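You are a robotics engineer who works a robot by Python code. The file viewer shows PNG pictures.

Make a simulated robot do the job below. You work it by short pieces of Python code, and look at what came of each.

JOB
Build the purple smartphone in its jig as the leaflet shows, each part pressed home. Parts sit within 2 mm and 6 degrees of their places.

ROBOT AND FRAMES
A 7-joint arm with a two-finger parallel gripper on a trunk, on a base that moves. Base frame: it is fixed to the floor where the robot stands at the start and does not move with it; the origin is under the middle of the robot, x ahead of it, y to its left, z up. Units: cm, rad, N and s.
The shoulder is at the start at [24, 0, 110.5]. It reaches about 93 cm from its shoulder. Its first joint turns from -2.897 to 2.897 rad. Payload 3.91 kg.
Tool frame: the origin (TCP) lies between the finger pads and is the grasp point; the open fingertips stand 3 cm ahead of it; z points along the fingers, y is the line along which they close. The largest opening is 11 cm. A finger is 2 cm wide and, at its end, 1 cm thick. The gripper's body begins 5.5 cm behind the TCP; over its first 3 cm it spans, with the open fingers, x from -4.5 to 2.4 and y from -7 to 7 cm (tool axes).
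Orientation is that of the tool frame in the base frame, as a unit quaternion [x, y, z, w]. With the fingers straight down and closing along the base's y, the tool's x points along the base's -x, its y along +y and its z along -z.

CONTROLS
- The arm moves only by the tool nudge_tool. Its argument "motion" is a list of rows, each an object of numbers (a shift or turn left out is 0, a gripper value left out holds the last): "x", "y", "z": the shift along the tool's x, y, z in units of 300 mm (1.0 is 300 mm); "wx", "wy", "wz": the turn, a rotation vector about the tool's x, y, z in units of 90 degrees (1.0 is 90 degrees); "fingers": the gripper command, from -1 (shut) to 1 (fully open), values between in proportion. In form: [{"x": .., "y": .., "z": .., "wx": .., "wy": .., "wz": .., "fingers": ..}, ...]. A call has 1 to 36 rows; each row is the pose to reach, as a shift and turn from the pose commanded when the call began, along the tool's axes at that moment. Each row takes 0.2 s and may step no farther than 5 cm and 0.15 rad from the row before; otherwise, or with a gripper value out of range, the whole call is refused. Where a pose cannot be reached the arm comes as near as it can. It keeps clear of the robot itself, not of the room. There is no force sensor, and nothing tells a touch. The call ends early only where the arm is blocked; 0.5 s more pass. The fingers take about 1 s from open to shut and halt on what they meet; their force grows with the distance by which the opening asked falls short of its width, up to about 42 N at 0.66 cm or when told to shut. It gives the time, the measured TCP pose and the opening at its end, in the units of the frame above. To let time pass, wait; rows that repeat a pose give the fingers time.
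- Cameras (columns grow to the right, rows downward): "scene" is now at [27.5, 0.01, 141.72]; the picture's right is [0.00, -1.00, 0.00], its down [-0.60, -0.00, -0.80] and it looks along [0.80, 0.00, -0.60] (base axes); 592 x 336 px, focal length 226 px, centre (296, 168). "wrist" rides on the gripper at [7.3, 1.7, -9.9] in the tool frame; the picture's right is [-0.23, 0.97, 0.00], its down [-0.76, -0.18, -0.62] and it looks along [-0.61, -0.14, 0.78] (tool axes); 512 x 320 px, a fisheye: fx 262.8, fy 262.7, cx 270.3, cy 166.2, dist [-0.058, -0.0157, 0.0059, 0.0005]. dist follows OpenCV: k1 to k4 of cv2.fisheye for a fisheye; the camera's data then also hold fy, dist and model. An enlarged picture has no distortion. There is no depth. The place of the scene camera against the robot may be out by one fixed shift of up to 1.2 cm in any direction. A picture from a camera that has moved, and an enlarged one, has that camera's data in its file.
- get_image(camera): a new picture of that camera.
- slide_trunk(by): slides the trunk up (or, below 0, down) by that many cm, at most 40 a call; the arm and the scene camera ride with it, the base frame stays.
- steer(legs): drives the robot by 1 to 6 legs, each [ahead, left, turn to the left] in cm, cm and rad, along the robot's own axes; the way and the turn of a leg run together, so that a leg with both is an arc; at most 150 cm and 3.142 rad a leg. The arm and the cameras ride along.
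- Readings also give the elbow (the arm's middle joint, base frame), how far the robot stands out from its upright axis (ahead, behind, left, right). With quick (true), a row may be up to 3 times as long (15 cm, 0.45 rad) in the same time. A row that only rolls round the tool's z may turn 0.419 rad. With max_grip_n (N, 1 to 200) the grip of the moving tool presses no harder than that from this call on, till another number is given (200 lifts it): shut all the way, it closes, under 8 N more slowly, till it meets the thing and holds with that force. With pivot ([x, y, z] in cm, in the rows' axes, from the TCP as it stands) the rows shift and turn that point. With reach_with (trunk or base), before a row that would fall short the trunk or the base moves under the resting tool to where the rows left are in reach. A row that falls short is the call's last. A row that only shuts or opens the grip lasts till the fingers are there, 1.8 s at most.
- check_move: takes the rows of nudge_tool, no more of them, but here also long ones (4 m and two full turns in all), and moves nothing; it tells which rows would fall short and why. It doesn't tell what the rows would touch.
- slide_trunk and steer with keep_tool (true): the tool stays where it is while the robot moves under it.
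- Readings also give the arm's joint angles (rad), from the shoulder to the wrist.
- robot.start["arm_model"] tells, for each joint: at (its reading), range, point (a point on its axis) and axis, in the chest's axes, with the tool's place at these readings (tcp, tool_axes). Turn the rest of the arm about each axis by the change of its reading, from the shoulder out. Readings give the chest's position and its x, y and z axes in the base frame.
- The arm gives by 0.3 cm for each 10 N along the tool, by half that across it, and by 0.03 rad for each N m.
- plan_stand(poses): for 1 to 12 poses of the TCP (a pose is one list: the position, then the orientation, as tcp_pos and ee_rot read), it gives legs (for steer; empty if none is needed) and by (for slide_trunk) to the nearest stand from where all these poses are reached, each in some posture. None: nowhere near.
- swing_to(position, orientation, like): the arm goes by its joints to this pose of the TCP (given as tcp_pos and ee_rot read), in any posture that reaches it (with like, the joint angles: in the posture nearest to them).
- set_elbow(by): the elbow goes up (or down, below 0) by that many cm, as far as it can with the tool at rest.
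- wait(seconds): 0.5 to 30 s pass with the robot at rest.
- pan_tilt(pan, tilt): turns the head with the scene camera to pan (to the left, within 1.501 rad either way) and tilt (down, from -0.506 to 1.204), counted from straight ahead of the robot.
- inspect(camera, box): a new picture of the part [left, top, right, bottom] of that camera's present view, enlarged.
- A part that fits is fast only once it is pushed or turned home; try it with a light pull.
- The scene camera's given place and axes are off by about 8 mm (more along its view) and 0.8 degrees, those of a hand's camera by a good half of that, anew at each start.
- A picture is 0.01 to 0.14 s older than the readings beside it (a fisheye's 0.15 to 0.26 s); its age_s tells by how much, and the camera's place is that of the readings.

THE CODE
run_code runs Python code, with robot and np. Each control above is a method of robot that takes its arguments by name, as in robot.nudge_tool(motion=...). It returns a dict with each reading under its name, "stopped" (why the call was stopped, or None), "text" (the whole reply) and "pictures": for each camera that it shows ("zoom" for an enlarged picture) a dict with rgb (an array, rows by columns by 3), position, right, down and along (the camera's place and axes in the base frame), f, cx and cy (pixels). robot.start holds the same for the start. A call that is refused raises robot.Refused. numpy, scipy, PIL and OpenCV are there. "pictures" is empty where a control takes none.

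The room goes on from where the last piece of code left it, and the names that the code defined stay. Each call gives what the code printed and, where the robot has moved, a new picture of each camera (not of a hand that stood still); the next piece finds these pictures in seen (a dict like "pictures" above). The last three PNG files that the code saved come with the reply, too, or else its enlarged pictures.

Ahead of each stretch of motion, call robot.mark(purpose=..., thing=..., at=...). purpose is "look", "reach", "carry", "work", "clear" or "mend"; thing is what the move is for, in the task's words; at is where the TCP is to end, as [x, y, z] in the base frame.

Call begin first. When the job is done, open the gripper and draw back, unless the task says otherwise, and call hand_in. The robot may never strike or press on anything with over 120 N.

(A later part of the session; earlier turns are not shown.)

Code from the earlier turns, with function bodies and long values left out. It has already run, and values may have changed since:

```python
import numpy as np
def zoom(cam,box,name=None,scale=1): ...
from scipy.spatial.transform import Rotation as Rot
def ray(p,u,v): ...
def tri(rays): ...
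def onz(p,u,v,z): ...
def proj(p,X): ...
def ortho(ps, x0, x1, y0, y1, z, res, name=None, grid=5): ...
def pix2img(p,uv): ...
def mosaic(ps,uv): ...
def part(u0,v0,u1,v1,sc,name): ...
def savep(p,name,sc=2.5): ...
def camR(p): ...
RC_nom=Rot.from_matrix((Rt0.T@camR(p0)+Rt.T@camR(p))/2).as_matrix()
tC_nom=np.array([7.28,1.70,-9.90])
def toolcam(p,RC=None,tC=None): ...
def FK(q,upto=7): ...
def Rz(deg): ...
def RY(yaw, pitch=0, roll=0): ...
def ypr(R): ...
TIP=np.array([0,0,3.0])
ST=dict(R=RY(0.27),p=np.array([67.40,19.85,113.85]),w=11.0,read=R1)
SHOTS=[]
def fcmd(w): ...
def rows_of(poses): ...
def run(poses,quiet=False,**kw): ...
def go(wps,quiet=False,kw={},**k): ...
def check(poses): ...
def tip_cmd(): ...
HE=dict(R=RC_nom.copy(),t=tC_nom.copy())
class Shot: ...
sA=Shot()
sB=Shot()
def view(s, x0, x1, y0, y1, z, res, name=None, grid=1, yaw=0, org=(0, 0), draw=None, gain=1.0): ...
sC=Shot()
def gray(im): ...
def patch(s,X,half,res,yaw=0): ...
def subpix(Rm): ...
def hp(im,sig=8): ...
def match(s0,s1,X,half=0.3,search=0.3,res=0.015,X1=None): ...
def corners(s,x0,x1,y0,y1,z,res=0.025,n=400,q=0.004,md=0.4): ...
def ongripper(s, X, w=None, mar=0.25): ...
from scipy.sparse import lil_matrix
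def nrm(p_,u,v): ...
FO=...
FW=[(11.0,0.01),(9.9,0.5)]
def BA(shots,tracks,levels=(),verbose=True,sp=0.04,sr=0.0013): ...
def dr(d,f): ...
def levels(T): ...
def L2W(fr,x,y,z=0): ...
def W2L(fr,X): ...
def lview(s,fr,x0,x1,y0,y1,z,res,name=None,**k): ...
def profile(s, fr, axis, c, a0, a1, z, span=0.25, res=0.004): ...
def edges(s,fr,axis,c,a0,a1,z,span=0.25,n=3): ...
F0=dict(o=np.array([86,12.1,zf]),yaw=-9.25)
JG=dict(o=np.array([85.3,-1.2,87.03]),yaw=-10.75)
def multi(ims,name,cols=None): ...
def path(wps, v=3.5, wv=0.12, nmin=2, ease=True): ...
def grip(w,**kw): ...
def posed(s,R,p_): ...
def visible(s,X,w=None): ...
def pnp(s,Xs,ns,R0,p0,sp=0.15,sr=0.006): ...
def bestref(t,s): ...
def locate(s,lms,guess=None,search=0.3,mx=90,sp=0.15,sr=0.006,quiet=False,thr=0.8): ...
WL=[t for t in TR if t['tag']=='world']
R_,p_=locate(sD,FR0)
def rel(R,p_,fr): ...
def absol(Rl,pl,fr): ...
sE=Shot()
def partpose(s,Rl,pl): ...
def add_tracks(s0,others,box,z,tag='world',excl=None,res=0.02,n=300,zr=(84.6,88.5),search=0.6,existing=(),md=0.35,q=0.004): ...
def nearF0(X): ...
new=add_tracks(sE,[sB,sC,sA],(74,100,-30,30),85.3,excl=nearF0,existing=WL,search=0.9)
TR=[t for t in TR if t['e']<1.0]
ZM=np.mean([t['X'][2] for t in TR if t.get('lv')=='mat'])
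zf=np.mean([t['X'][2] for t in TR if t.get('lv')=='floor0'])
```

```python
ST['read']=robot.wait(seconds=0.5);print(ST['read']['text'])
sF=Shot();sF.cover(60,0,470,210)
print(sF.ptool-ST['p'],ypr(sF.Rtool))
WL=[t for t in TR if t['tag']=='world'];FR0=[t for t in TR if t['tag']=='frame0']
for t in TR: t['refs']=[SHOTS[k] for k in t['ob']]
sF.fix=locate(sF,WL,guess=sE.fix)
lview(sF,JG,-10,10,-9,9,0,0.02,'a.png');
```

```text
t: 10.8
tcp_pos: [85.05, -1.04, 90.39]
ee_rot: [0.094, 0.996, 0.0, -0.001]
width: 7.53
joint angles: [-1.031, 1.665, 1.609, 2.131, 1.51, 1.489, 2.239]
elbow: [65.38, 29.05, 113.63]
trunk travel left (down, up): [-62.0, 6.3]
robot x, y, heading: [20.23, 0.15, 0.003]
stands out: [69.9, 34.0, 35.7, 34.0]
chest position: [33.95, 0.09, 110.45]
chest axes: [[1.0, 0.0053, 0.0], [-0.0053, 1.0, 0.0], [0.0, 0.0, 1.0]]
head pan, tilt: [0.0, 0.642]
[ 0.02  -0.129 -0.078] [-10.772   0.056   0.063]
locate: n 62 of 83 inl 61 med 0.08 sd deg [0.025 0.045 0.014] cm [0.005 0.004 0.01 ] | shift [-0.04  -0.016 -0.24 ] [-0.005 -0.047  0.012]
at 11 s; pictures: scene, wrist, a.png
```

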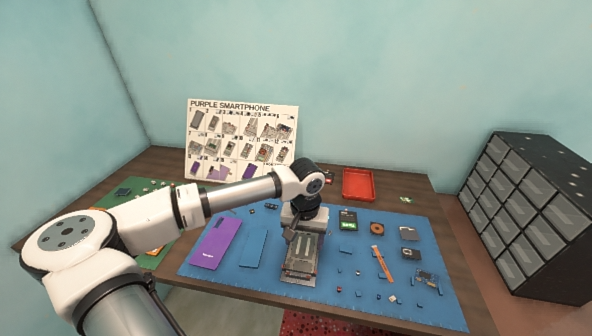

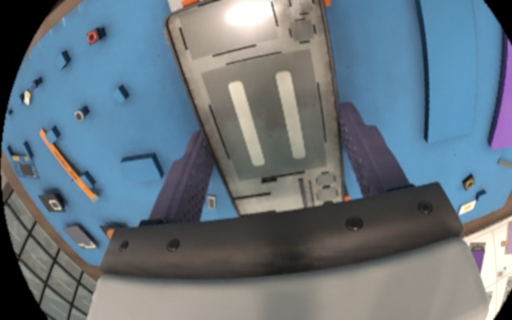

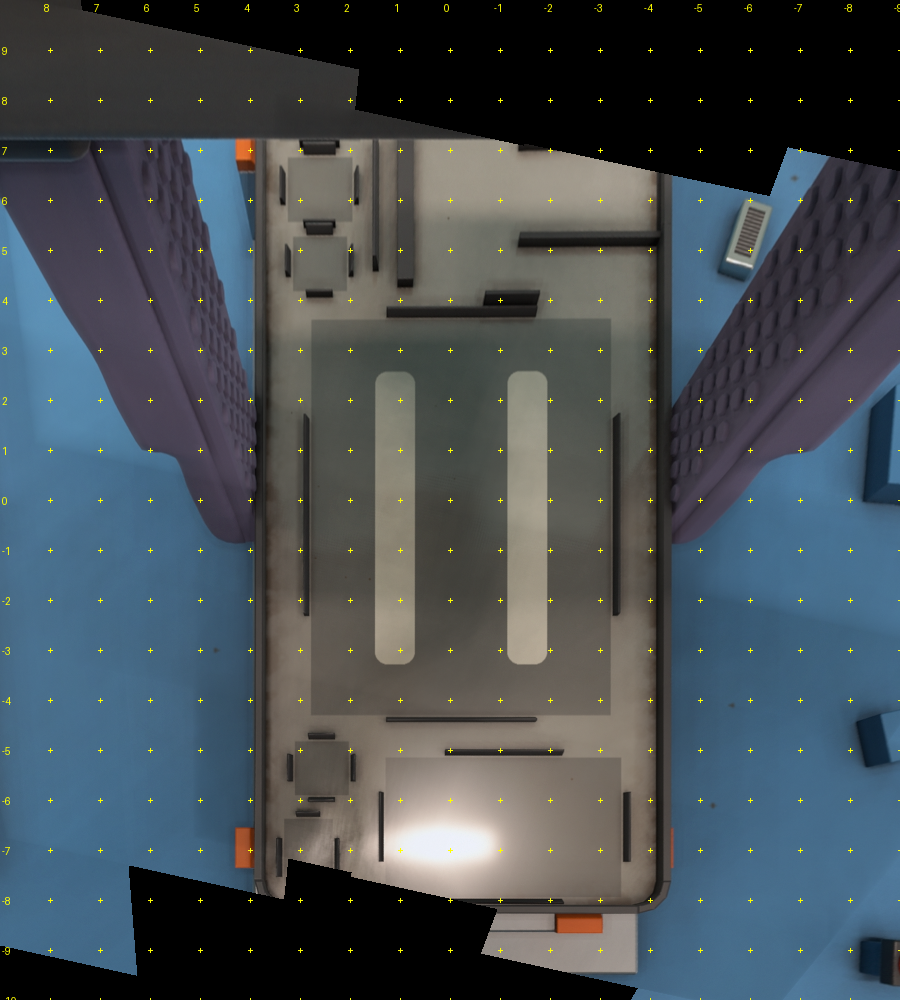

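```python
for t,n,e in zip(sF.last['used'],sF.last['ns'],sF.last['e']):
    if e<1.5: t['ob'][sF.id]=n
import inspect as _insp
_BA=BA
SPS={0:[0.25,0.06,0.06],1:[0.15,0.12,0.2],2:[0.05]*3,4:[0.1,0.1,0.5]}
def BA(shots,tracks,levels=(),verbose=True,sp=0.05,sr=0.0013,sd_=True):
    from scipy.optimize._numdiff import approx_derivative,group_columns
    from scipy.sparse.linalg import spsolve
    import scipy.sparse as sps
    ids={s.id:i for i,s in enumerate(shots)};ns=len(shots);nt=len(tracks);nw=len(FW)
    O=[(ids[k],j,n) for j,t in enumerate(tracks) for k,n in t['ob'].items() if k in ids]
    oi=np.array([o[0] for o in O]);oj=np.array([o[1] for o in O]);on=np.array([o[2] for o in O]);g=8+nw
    SG=np.array([[sr]*3+list(SPS.get(s.id,[sp]*3)) for s in shots]);R0=np.array([s.Rtool for s in shots])
    tg=np.array([s.tg+0.5*(np.array(s.read['tcp_pos'])-s.ptool) for s in shots])
    d0=np.array([np.r_[Rot.from_matrix(s.tool()[0]@s.Rtool.T).as_rotvec(),s.tool()[1]+s.tool()[0]@tC_nom-tg[i]] for i,s in enumerate(shots)])
    P0=np.array([t['X'] for t in tracks])
    x0=np.r_[Rot.from_matrix(RC_nom.T@HE['R']).as_rotvec(),HE['t']-tC_nom,0.965,0.025,[f[0] for f in FW],d0.ravel(),P0.ravel()]
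    def un(x):
        Rh=RC_nom@Rot.from_rotvec(x[:3]).as_matrix();th=tC_nom+x[3:6];d=x[g:g+6*ns].reshape(ns,6)
        Rt=Rot.from_rotvec(d[:,:3]).as_matrix()@R0;pt=tg+d[:,3:]-Rt@tC_nom
        return Rh,th,Rt,pt,d,x[g+6*ns:].reshape(nt,3)
    def rob(r): return r/ (1+(r/1.5)**2)**0.25
    def res(x):
        Rh,th,Rt,pt,d,P=un(x);Rc=Rt@Rh;tc=pt+Rt@th
        c=np.einsum('ni,nij->nj',P[oj]-tc[oi],Rc[oi]);r1=rob((c[:,:2]/c[:,2:]-on)*1400/0.5/(1+(on**2).sum(1))[:,None]).ravel()
        r2=(d/SG).ravel();r3=list(x[:3]/0.008)+list(x[3:6]/0.4)+[(x[6]-0.97)/0.06,(x[7]-0.03)/0.03]+[(x[8+i]-FW[i][0])/FW[i][1] for i in range(nw)]
        for n,sd,kd,wi in FO:
            dd=Rh@np.r_[n,1];Y=th+dd*(3-th[2])/dd[2]
            r3+=[(Y[1]-sd*(x[8+wi]/2+x[7]))/0.006,(Y[0]-kd*x[6])/0.012 if kd else 0]
        r4=[rob((P[lv,2]-np.mean(P[lv,2]))/0.015) for lv in levels]
        return np.concatenate([r1,r2,r3]+r4)
    m=len(res(x0));Sp=lil_matrix((m,len(x0)),dtype=int)
    for k in range(len(O)):
        for e in(0,1): Sp[2*k+e,:6]=1;Sp[2*k+e,g+6*oi[k]:g+6*oi[k]+6]=1;Sp[2*k+e,g+6*ns+3*oj[k]:g+6*ns+3*oj[k]+3]=1
    b=2*len(O)
    for k in range(6*ns): Sp[b+k,g+k]=1
    b+=6*ns;n3=8+nw+2*len(FO);Sp[b:b+n3,:g]=1;b+=n3
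    for lv in levels:
        for j in lv: Sp[b:b+len(lv),g+6*ns+3*j+2]=1
        b+=len(lv)
    Sp=Sp.tocsr();gr=group_columns(Sp);x=x0.copy();lam=1e-8
    for it in range(40):
        r=res(x);J=approx_derivative(res,x,sparsity=(Sp,gr),abs_step=1e-6,method='2-point').tocsr();H=(J.T@J).tocsc();gv=J.T@r
        for _ in range(8):
            dx=-spsolve(H+sps.diags(lam*H.diagonal()+1e-4).tocsc(),gv)
            if (res(x+dx)**2).sum()<(r**2).sum(): lam=max(lam/10,1e-11);break
            lam*=30
        else: break
        x=x+dx
        if (r**2).sum()-(res(x)**2).sum()<0.01: break
    Rh,th,Rt,pt,d,P=un(x);HE.update(R=Rh,t=th,a=x[6],dl=x[7]);r=res(x)
    for i,s in enumerate(shots): s.fix=(Rt[i],pt[i])
    e=np.linalg.norm(r[:2*len(O)].reshape(-1,2),axis=1)*0.5
    for j,t in enumerate(tracks): t['X0']=t['X'];t['X']=P[j];t['e']=e[oj==j].max() if (oj==j).any() else 0
    if verbose:
        sd=np.sqrt([spsolve(H+1e-6*sps.eye(len(x)).tocsc(),np.eye(1,len(x),k)[0])[k] for k in range(8)])
        print('it',it,'px err median',np.median(e),'HE rot deg',np.degrees(x[:3]),'t',th,'a,dl,w',x[6:g]);print('sd',np.degrees(sd[:3]),sd[3:])
        for i,s in enumerate(shots): print(s.id,'drot deg',np.degrees(d[i,:3]),'dpos',d[i,3:],'| tip-cmd',pt[i]+Rt[i]@TIP-s.pc-s.Rc@TIP,ypr(Rt[i])-ypr(s.Rc))
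BA([sA,sB,sC,sE,sF],TR,levels(TR))
ZM=np.mean([t['X'][2] for t in TR if t.get('lv')=='mat']);zf=np.mean([t['X'][2] for t in TR if t.get('lv')=='floor0']);print(ZM,zf)
print(np.array([W2L(JG,t['X']) for t in TR if t.get('lv')=='mat']))
JG['o'][2]=ZM+1.952;F0['o'][2]=zf
for s_ in (sB,sA,sC):
  print('jig sides',[edges(s_,JG,'y',sg*3.03,a,a+1,0,0.2,1) for sg in(1,-1) for a in(-5,4 if sg>0 else -3)],[edges(s_,JG,'x',sg*8.7,-1,1,0,0.25,1) for sg in(1,-1)])
for s_ in (sB,sC):
  print('battery mark',[edges(s_,F0,'y',sg*2.8,a,a+1,0,0.12,1) for sg in(1,-1) for a in(1.6,-4.3)],[edges(s_,F0,'x',c,sg*2.1-.5,sg*2.1+.5,0,0.15,1) for c in(2.85,-4.5) for sg in(1,-1)])
print('outer ends',[edges(sB,F0,'x',sg*8.15,a,a+1,0.28,0.25,3) for sg in(1,-1) for a in(0.8,-3)])
```

```text
it 2 px err median 0.13729008830072445 HE rot deg [ 0.317  0.357 -0.772] t [  7.594   1.508 -10.256] a,dl,w [ 0.967  0.02  11.002 10.108]
sd [0.115 0.073 0.05 ] [0.05  0.02  0.073 0.008 0.029]
0 drot deg [ 0.014 -0.022 -0.012] dpos [-0.217 -0.023  0.017] | tip-cmd [-0.202 -0.02   0.001] [ 0.011 -0.033  0.038]
1 drot deg [-0.053  0.094 -0.028] dpos [0.012 0.046 0.017] | tip-cmd [-0.015 -0.079 -0.091] [-0.026  0.077 -0.256]
2 drot deg [-0.018 -0.111 -0.001] dpos [ 0.042 -0.017 -0.025] | tip-cmd [0.029 0.02  0.03 ] [ 0.208  0.155 -0.175]
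4 drot deg [0.041 0.042 0.038] dpos [0.01  0.044 0.269] | tip-cmd [ 0.021 -0.069  0.236] [0.097 0.113 0.017]
5 drot deg [0.024 0.01  0.014] dpos [-0.036  0.015  0.01 ] | tip-cmd [-0.018 -0.085 -0.008] [0.092 0.07  0.041]
84.98374925914635 86.06684174329645
[[-12.836  26.459  -2.048]
 [-12.846  24.497  -2.047]
 [-12.831   4.439  -2.045]
 [-12.121   8.48   -2.042]
 [-12.115   2.478  -2.045]
 [-12.112  26.473  -2.045]
 [-12.101  24.517  -2.047]
 [-12.795  22.466  -2.047]
 [-12.099   4.457  -2.048]
 [-12.803  28.449  -2.046]
 [  9.803  12.317  -2.046]
 [ 12.167  -0.292  -2.046]
 [ -3.547  -6.753  -2.045]
 [-12.12    0.472  -2.052]
 [-12.105   6.507  -2.045]
 [-12.135  28.476  -2.044]
 [-12.126  22.473  -2.049]]
jig sides [[(2.945, -6.5)], [(2.96, -7.5)], [(-3.073, 3.0)], [(-3.073, 2.8)]] [[(8.881, -2.7)], [(-8.629, 8.1)]]
jig sides [[(2.958, -6.3)], [(2.97, -5.1)], [(-3.135, -1.1)], [(-2.86, 0.0)]] [[(8.888, -1.2)], [(-8.643, 7.1)]]
jig sides [[(2.954, -11.2)], [(2.931, -0.9)], [(-3.119, 2.8)], [(-3.124, 2.3)]] [[(8.526, 0.3)], [(-8.639, 7.5)]]
battery mark [[(2.791, 4.7)], [(2.777, 3.4)], [(-2.822, -4.3)], [(-2.829, -3.9)]] [[(2.954, 3.5)], [(2.959, 4.0)], [(-4.474, -2.9)], [(-4.471, -3.6)]]
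battery mark [[(2.794, 3.5)], [(2.781, 4.8)], [(-2.826, -4.1)], [(-2.825, -4.8)]] [[(2.957, 2.5)], [(2.954, 3.1)], [(-4.472, -4.2)], [(-4.469, -3.8)]]
outer ends [[(7.92, -7.8), (8.144, 5.3), (8.303, 3.4)], [(7.927, -5.7), (8.146, 5.8), (8.307, 3.3)], [(-8.143, 7.9), (-8.055, -3.0), (-8.015, 27.4)], [(-8.3, -2.8), (-8.147, 7.2), (-8.014, 27.5)]]
at 11 s; pictures: none, as the robot has not moved
```

```python
print(np.array([np.r_[W2L(JG,t['X']),len(t['ob'])] for t in TR if abs(W2L(JG,t['X'])[2])<0.12 and abs(W2L(JG,t['X'])[1])<4.5]))
JG['o'][2]=ZM+1.99;JG['o']=L2W(JG,0.115,-0.078)
for s_ in (sB,sA,sC):
  print('jig sides',[edges(s_,JG,'y',sg*3.03,a,a+1,0,0.2,1) for sg in(1,-1) for a in(-5,4 if sg>0 else -3)],[edges(s_,JG,'x',sg*8.7,-1,1,0,0.25,1) for sg in(1,-1)])
  print('  tabs',[edges(s_,JG,'y',sg*3.85,x-.25,x+.25,0,0.12,1) for sg,x in((1,7),(1,-7),(-1,-7))],[edges(s_,JG,'x',sg*8.27,y-.3,y+.3,0,0.12,1) for sg,y in((1,2.5),(1,-2.5),(-1,2.5),(-1,-2.5))])
F0['o']=L2W(F0,0.08,-0.02);F0['yaw']+=0.08
for t in TR: t['refs']=[SHOTS[k] for k in t['ob']]
WL=[t for t in TR if t['tag']=='world'];FR0=[t for t in TR if t['tag']=='frame0']
Rl,pl=rel(*locate(sF,FR0,guess=(R_,p_)),F0);print('tip in frame',pl+Rl@TIP,ypr(Rl))
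PH=dict(o=JG['o']+np.array([0,0,0.27]),yaw=JG['yaw'])
Rp,pp=partpose(sF,Rl,pl);print('frame in jig',W2L(PH,pp),Rot.from_matrix(Rz(PH['yaw']).T@Rp).as_euler('ZYX',degrees=True))
```

```text
[[-7.385  3.032  0.009  3.   ]
 [ 6.798  3.008 -0.049  2.   ]
 [-8.243 -2.14   0.106  2.   ]
 [-6.6    3.038  0.03   3.   ]
 [-7.317 -3.166 -0.     3.   ]
 [ 7.543  3.045  0.085  2.   ]
 [-8.132  2.883  0.027  3.   ]
 [-7.256 -3.907 -0.048  2.   ]
 [-6.632 -3.841  0.026  3.   ]
 [-8.503 -1.901 -0.076  2.   ]]
jig sides [[(3.038, -6.6)], [(3.053, -7.4)], [(-2.971, 3.0)], [(-2.972, 2.7)]] [[(8.734, -2.7)], [(-8.749, 8.1)]]
  tabs [[(3.88, -5.9)], [(3.884, -6.0)], [(-3.826, 7.5)]] [[(8.274, -4.4)], [(8.276, -4.2)], [(-8.279, 8.8)], [(-8.276, 8.8)]]
jig sides [[(3.051, -6.3)], [(3.062, -5.1)], [(-3.039, -1.0)], [(-2.901, 0.1)]] [[(8.732, -1.2)], [(-8.779, 7.0)]]
  tabs [[(3.885, -3.5)], [(3.89, -5.4)], [(-3.828, 4.6)]] [[(8.304, -2.5)], [(8.308, -2.3)], [(-8.276, 4.8)], [(-8.287, 3.6)]]
jig sides [[(3.061, -11.0)], [(3.048, -1.0)], [(-2.998, 2.7)], [(-3.003, 2.3)]] [[(8.483, 0.1)], [(-8.754, 7.4)]]
  tabs [[(3.856, 6.8)], [(3.878, -8.3)], [(-3.835, 4.7)]] [[(8.163, -3.5)], [(8.183, 3.6)], [(-8.277, 10.5)], [(-8.275, 7.4)]]
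locate: n 55 of 56 inl 49 med 0.44 sd deg [0.068 0.045 0.015] cm [0.002 0.001 0.004] | shift [ 0.038 -0.018  0.003] [ 0.028 -0.053  0.008]
tip in frame [-0.007  0.021 -0.677] [-0.019  0.147 -0.319]
frame in jig [-0.077 -0.013  0.768] [-0.019 -0.077 -0.36 ]
at 11 s; pictures: none, as the robot has not moved
```

```python
JG['o']=L2W(JG,0,0.028);PH=dict(o=JG['o']+np.array([0,0,0.27]),yaw=JG['yaw'])
def shot(box=None,settle=True,size=85):
    if settle: ST['read']=robot.wait(seconds=0.5)
    s=Shot()
    if box: s.cover(*box,size=size)
    return s
def corrected(Rp,pp,Rt_,pt_):
    # commanded tip pose that takes the part from (Rp,pp) to (Rt_,pt_)
    dR=Rt_@Rp.T;return pt_+dR@(tip_cmd()-pp),dR@ST['R']
tg_,Rg_=corrected(Rp,pp,Rz(PH['yaw']),PH['o']);print(tg_,ypr(Rg_))
robot.mark(purpose='work',thing='phone frame (press home)',at=[float(x) for x in tg_+[0,0,2.5]])
go([(tg_+[0,0,0.4],Rg_,None,0.25),(tg_+[0,0,-0.5],Rg_,None,0.2)])
sG=shot((60,0,470,210))
print(sG.ptool-ST['p'],ypr(sG.Rtool),ST['read']['tcp_pos'])
def framecheck(s):
    s.fix=locate(s,WL)
    Rl2,pl2=rel(*locate(s,FR0,guess=(R_,p_)),F0);print('tip in frame',pl2+Rl2@TIP,ypr(Rl2))
    Rp,pp=partpose(s,Rl2,pl2);print('frame in jig',W2L(PH,pp),Rot.from_matrix(Rz(PH['yaw']).T@Rp).as_euler('ZYX',degrees=True),'tip-cmd',s.fix[1]+s.fix[0]@TIP-s.pc-s.Rc@TIP)
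framecheck(sG)
lview(sG,PH,-10,10,-9,9,0,0.02,'a.png');
```

```text
[85.106 -0.93  86.576] [-10.831   0.077  -0.36 ]
t 12.5 cmd [85.106 -0.95  89.076] [-10.831   0.077  -0.36 ] | read-cmd [ 0.054 -0.03   0.464] [0.162 0.058 0.143] w 7.53 q [-1.025, 1.658, 1.628, 2.126, 1.527, 1.482, 2.238] stopped None
[-0.042 -0.056  0.554] [-10.667   0.122  -0.172] [85.16, -0.98, 89.54]
locate: n 57 of 80 inl 56 med 0.09 sd deg [0.025 0.043 0.014] cm [0.004 0.004 0.01 ] | shift [ 0.048 -0.026 -0.039] [-0.079 -0.002 -0.04 ]
locate: n 55 of 56 inl 47 med 0.46 sd deg [0.077 0.045 0.016] cm [0.002 0.002 0.004] | shift [ 0.039 -0.018  0.001] [ 0.028 -0.113  0.002]
tip in frame [-0.007  0.022 -0.678] [-0.018  0.087 -0.325]
frame in jig [ 0.02  -0.001  0.025] [-0.007  0.033 -0.114] tip-cmd [ 0.002 -0.091  0.515]
at 13 s; pictures: scene, wrist, a.png
```

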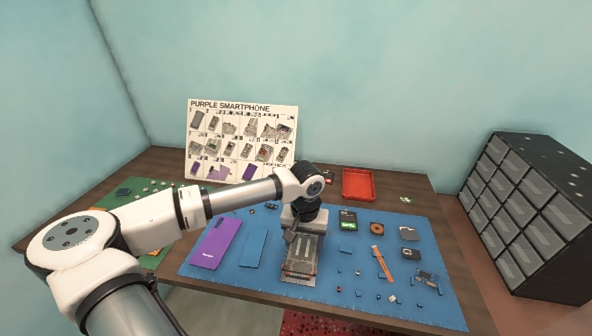

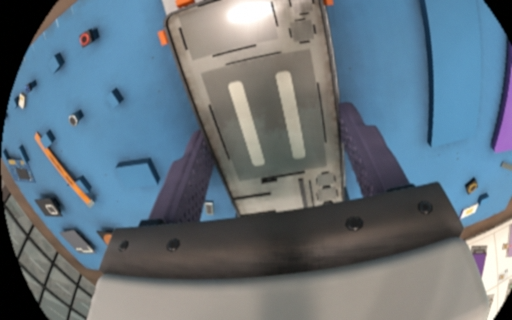

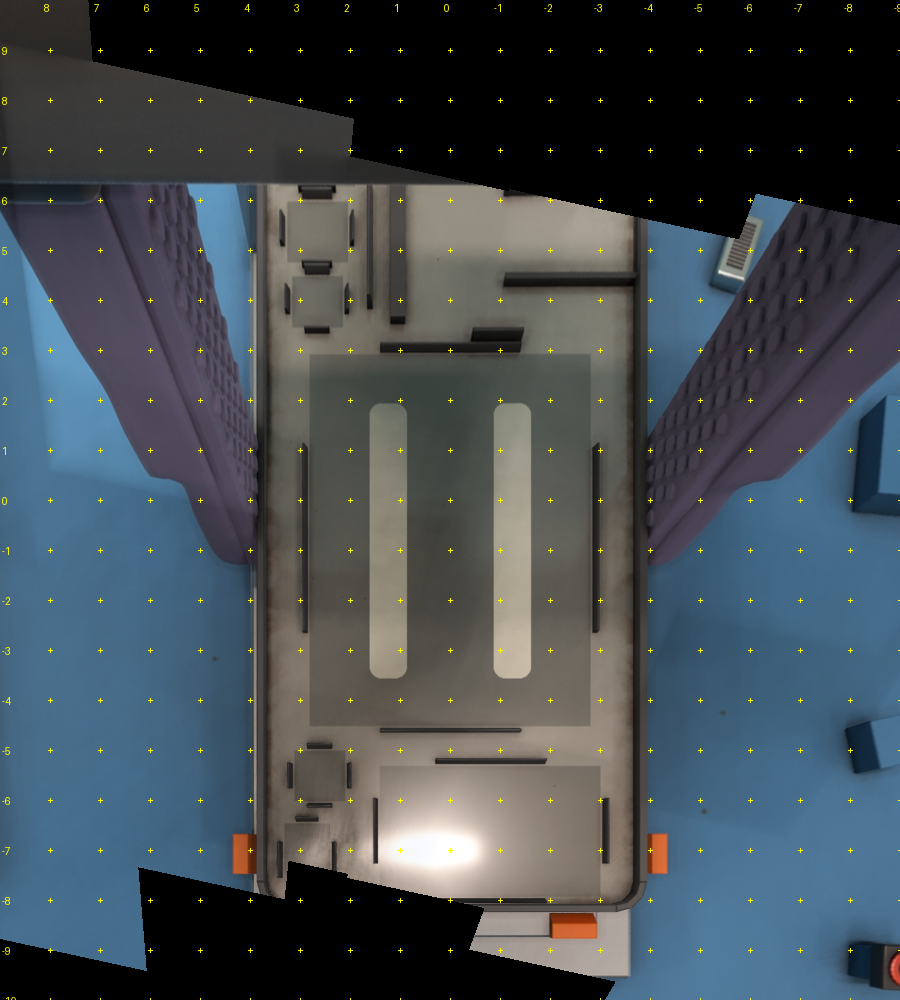

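```python
robot.mark(purpose='work',thing='phone frame (light pull)',at=[float(x) for x in tg_+[0,0,3.2]])
go([(tg_+[0,0,0.2],Rg_,None,0.3)])
sH=shot((60,0,470,210))
framecheck(sH)
```

```text
t 13.9 cmd [85.106 -0.95  89.776] [-10.831   0.077  -0.36 ] | read-cmd [ 0.054 -0.03  -0.236] [0.162 0.058 0.143] w 7.53 q [-1.026, 1.66, 1.627, 2.128, 1.525, 1.482, 2.238] stopped None
locate: n 58 of 80 inl 56 med 0.10 sd deg [0.026 0.044 0.014] cm [0.004 0.004 0.01 ] | shift [ 0.04  -0.025 -0.038] [-0.079  0.    -0.04 ]
locate: n 55 of 56 inl 48 med 0.44 sd deg [0.068 0.045 0.015] cm [0.002 0.001 0.004] | shift [ 0.038 -0.017  0.002] [ 0.03  -0.106 -0.021]
tip in frame [-0.007  0.023 -0.678] [-0.017  0.094 -0.347]
frame in jig [ 0.02  -0.002  0.024] [-0.01   0.035 -0.14 ] tip-cmd [ 0.002 -0.091 -0.185]
at 14 s; pictures: scene, wrist, 213_zoom.png, 214_zoom.png, 215_zoom.png
```

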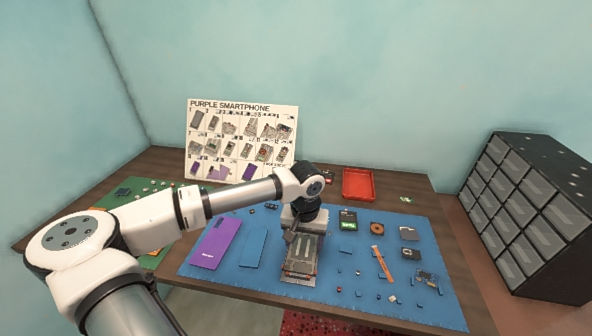

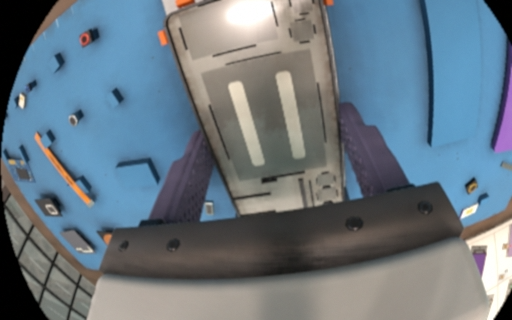

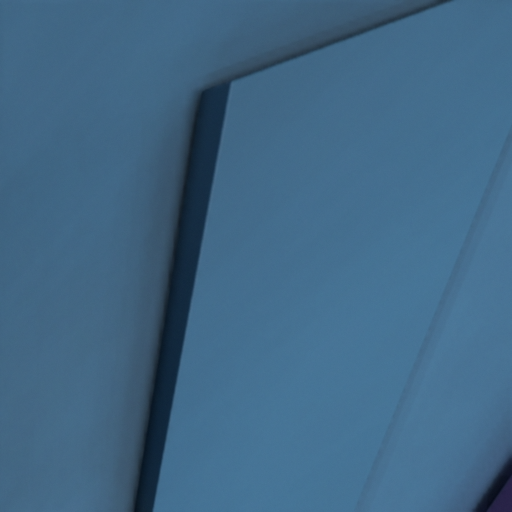

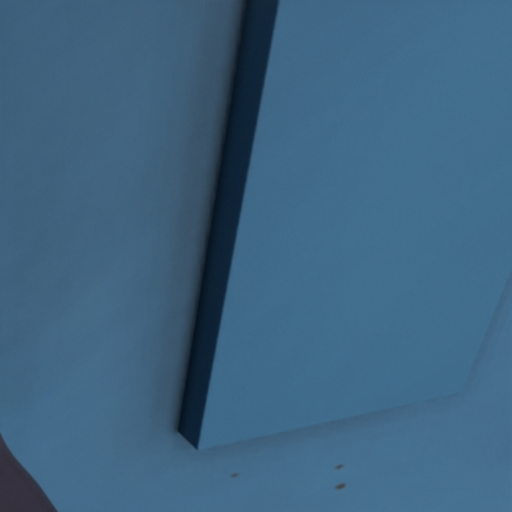

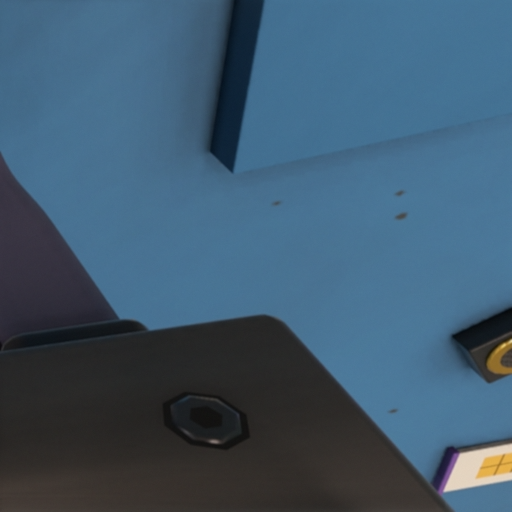

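```python
PH['o']=L2W(PH,0.02,0,0.025);print(PH,ZM)
def rectfit(s,fr,cx,cy,hx,hy,z=0,span=0.07,frac=(0.65,0.9)):
    out=[]
    for ax,c,h,c2,h2 in (('x',cx,hx,cy,hy),('y',cy,hy,cx,hx)):
        for sg in (1,-1):
            v=[edges(s,fr,ax,c+sg*h,c2+k*frac[0]*h2,c2+k*frac[1]*h2,z,span,1)[0][0] for k in (1,-1)];out.append(np.mean(v))
    return np.array([(out[0]+out[1])/2,(out[2]+out[3])/2,out[0]-out[1],out[2]-out[3]])
lview(sC,F0,2,8.6,-4,4,0,0.006,'a.png',grid=0.5,gain=1.5);lview(sB,F0,-8.6,-4,-4,4,0,0.006,'b.png',grid=0.5)
for nm,g in dict(gold=(6.88,2.65,.75,.75),white=(5.2,2.65,.6,.6),red=(3.82,2.65,.5,.5),ear=(7.33,-0.18,.35,.75),front=(7.33,-2.17,.4,.4),motor=(-5.6,2.57,.5,.5),sub=(-6.65,-0.82,1.35,2.2),batt=(-0.84,0,3.7,2.8)).items():
    print(nm,rectfit(sB,F0,*g),rectfit(sC,F0,*g) if g[0]>-4 else '')
```

```text
{'o': array([85.111, -1.042, 87.269]), 'yaw': -10.72} 84.98374925914635
gold [6.907 2.635 1.476 1.525] [6.893 2.65  1.541 1.51 ]
white [5.208 2.648 1.198 1.251] [5.168 2.648 1.218 1.255]
red [3.84  2.649 0.964 1.051] [3.834 2.649 1.013 1.055]
ear [ 7.37  -0.201  0.671  1.55 ] [ 7.383 -0.204  0.695  1.546]
front [ 7.374 -2.191  0.78   0.828] [ 7.373 -2.197  0.781  0.83 ]
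motor [-5.55   2.597  1.004  1.01 ] 
sub [-6.702 -0.799  2.714  4.403] 
batt [-0.838  0.001  7.429  5.61 ] [-0.837  0.002  7.426  5.614]
at 14 s; pictures: a.png, b.png
```

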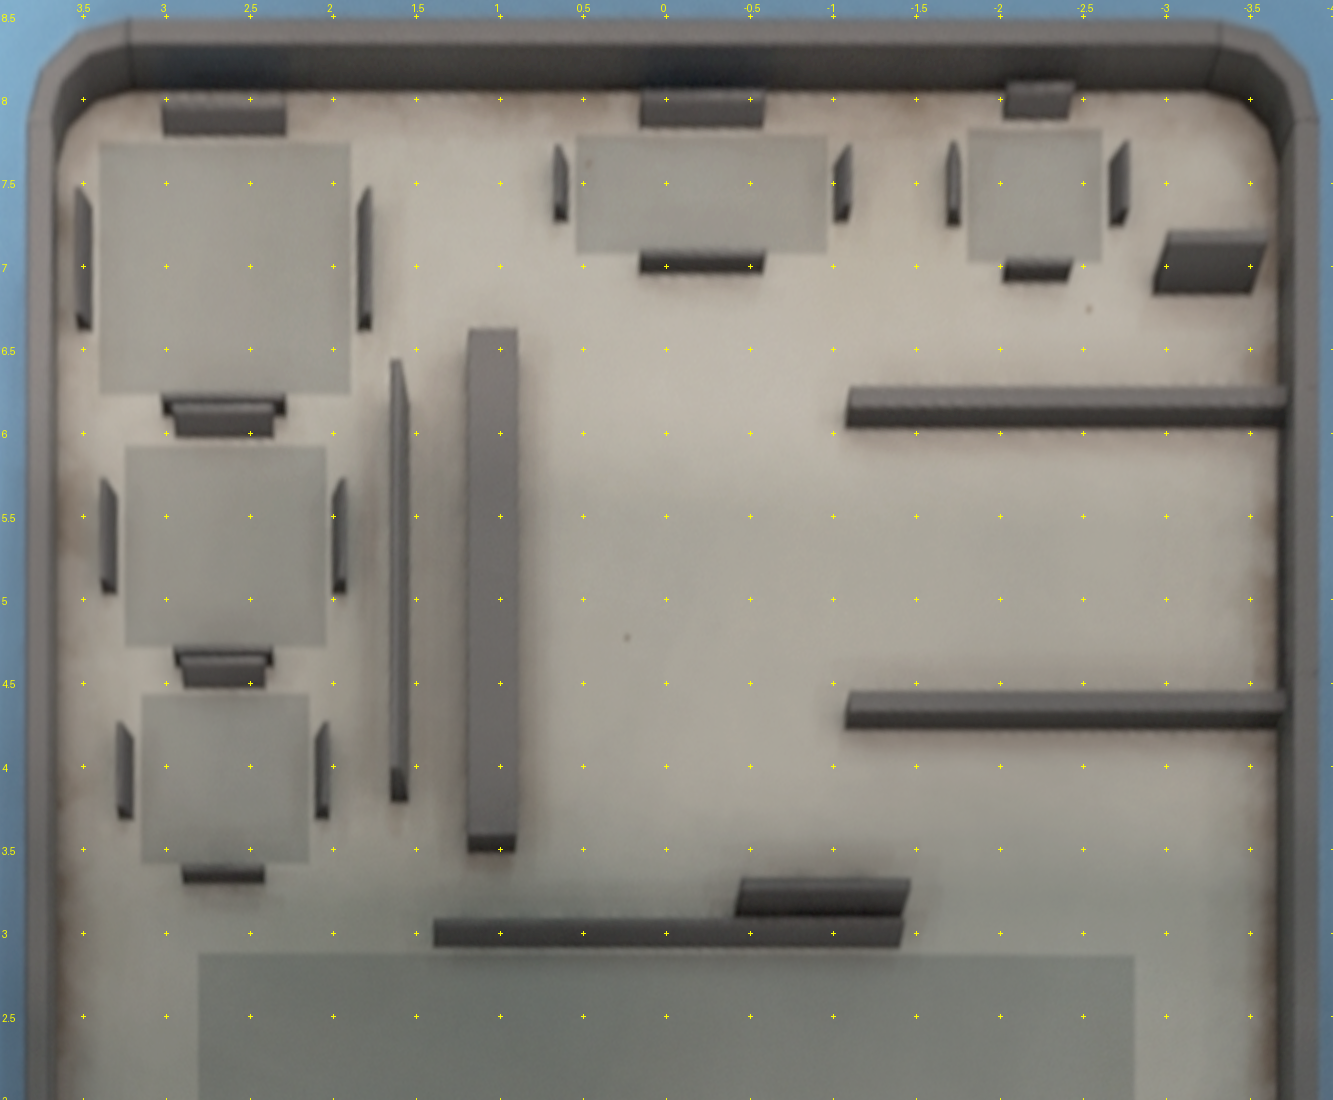

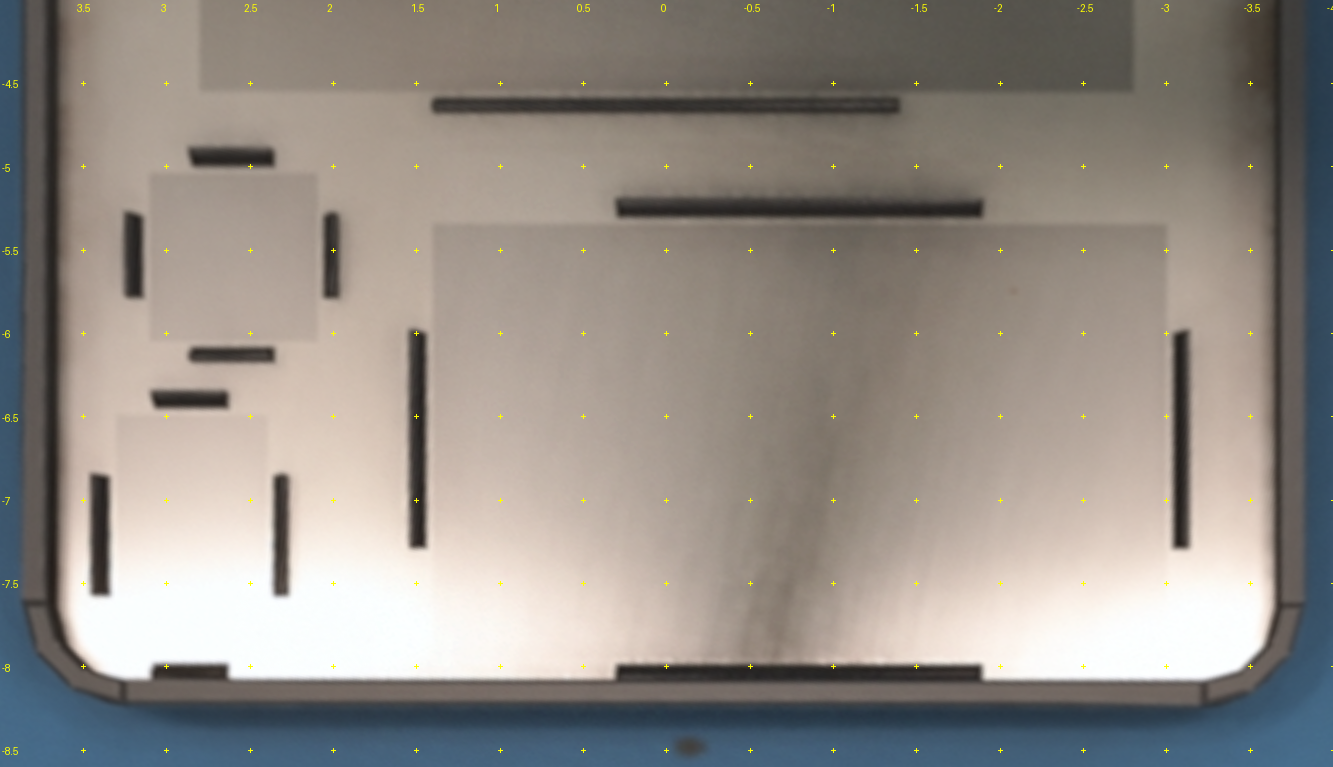

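```python
PK=dict(gold=(6.99,2.65),white=(5.32,2.65),red=(3.935,2.65),ear=(7.43,-0.207),front=(7.425,-2.207),motor=(-5.55,2.597),jack=(-7.215,2.85),sub=(-6.64,-0.8),batt=(-0.838,0))
k=0;fs=[]
for s_ in (sA,sB,sH):
    view(s_,69,77,-25,-15,86.1,0.02,'/tmp/v/%d.png'%k);fs.append('/tmp/v/%d.png'%k);k+=1
for s_ in (sC,sE,sH):
    view(s_,87,93,-11,-3,85.25,0.016,'/tmp/v/%d.png'%k);fs.append('/tmp/v/%d.png'%k);k+=1
multi(fs,'a.png',3)
```

```text
at 14 s; pictures: 4.png, 5.png, a.png
```

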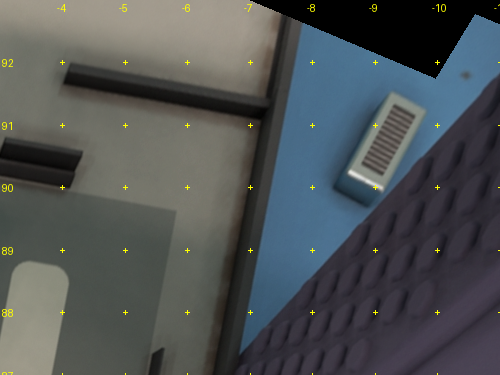

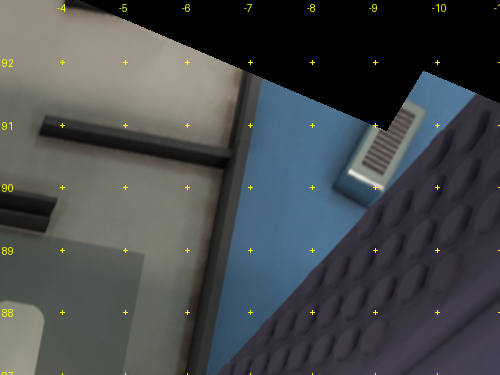

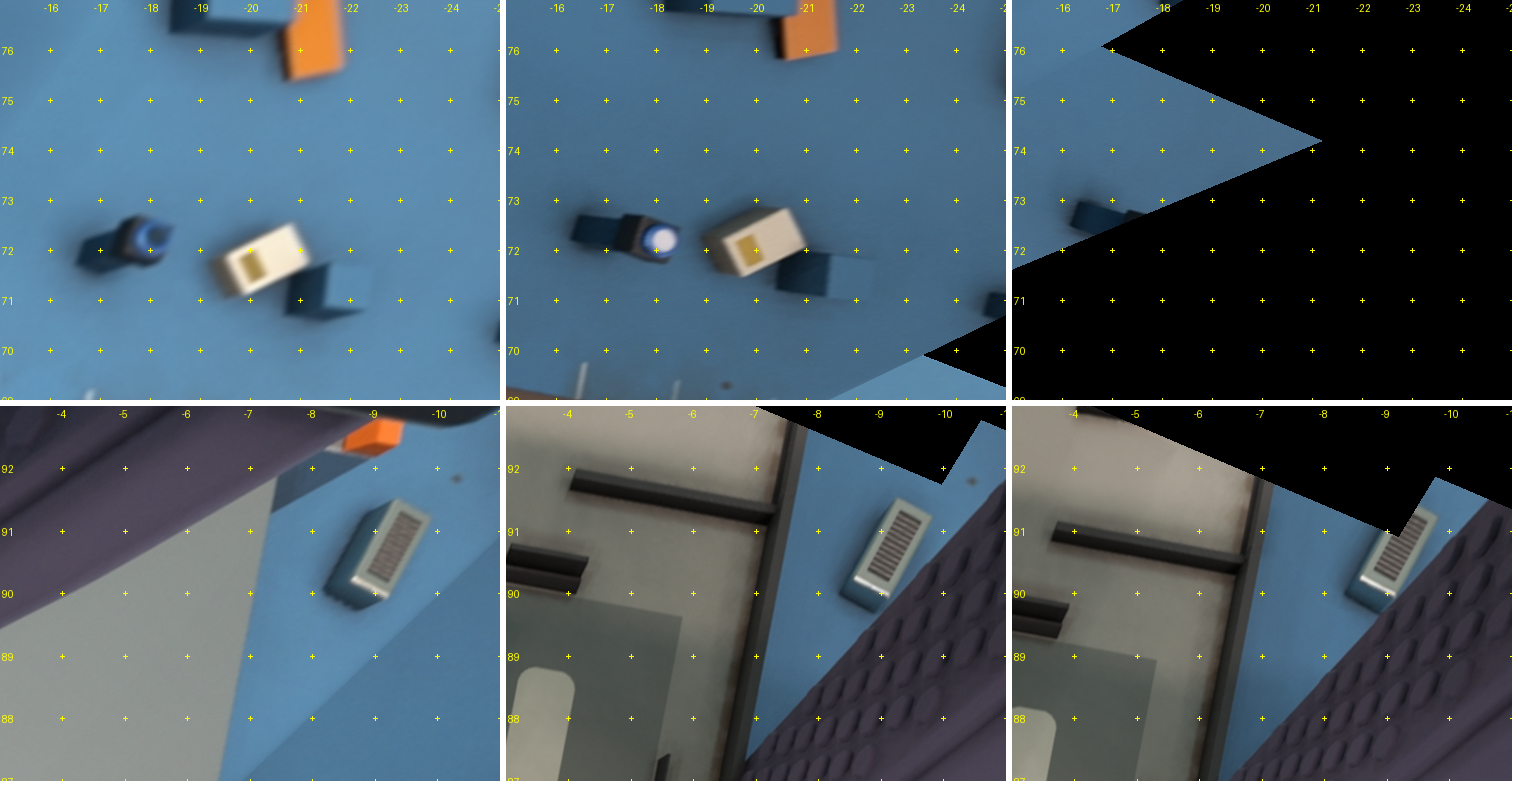

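```python
robot.mark(purpose='clear',thing='phone frame',at=[85.1,-1,92.5])
t0=tip_cmd()
pl_=path([(t0+[0,0,2.6],ST['R'],None,1.3),([79,-9.5,90.3],RY(-13),2.4),([72.2,-18.0,88.0],RY(-16),None)])
grip(8.8,quiet=True)
robot.mark(purpose='reach',thing='front camera (blue ring)',at=[72.2,-18,91])
run(pl_)
sI=shot((60,0,470,210))
def world(s,**k):
    g=(s.Rtool,s.ptool+0.5*(np.array(s.read['tcp_pos'])-s.ptool))
    f=locate(s,[t for t in TR if t['tag'] in('world','phone')],guess=g,sp=0.06,sr=0.0015,**k)
    s.fix=f if f is not None else g
    print('tip',s.fix[1]+s.fix[0]@TIP,'tip-cmd',s.fix[1]+s.fix[0]@TIP-s.pc-s.Rc@TIP,ypr(s.fix[0])-ypr(s.Rc))
world(sI)
view(sI,66,84,-34,-6,85.0,0.016,'a.png');
view(sI,70.5,74,-20,-16,86.2,0.004,'b.png',grid=0.5,gain=1.6);
```

```text
t 17.9 cmd [ 72.2 -18.   91. ] [-16.   0.  -0.] | read-cmd [-0.07  0.2  -0.01] [-0.098 -0.081 -0.243] w 3.43 q [-0.613, 1.719, 1.595, 2.377, 1.489, 1.45, 1.67] stopped None
locate: n 13 of 36 inl 6 med 2.05 sd deg [0.067 0.082 0.058] cm [0.011 0.014 0.015] | shift [-0.013  0.018  0.028] [-0.021  0.005 -0.023]
tip [ 72.235 -17.852  87.953] tip-cmd [ 0.035  0.148 -0.047] [-0.12  -0.112 -0.174]
at 18 s; pictures: scene, wrist, a.png, b.png
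```

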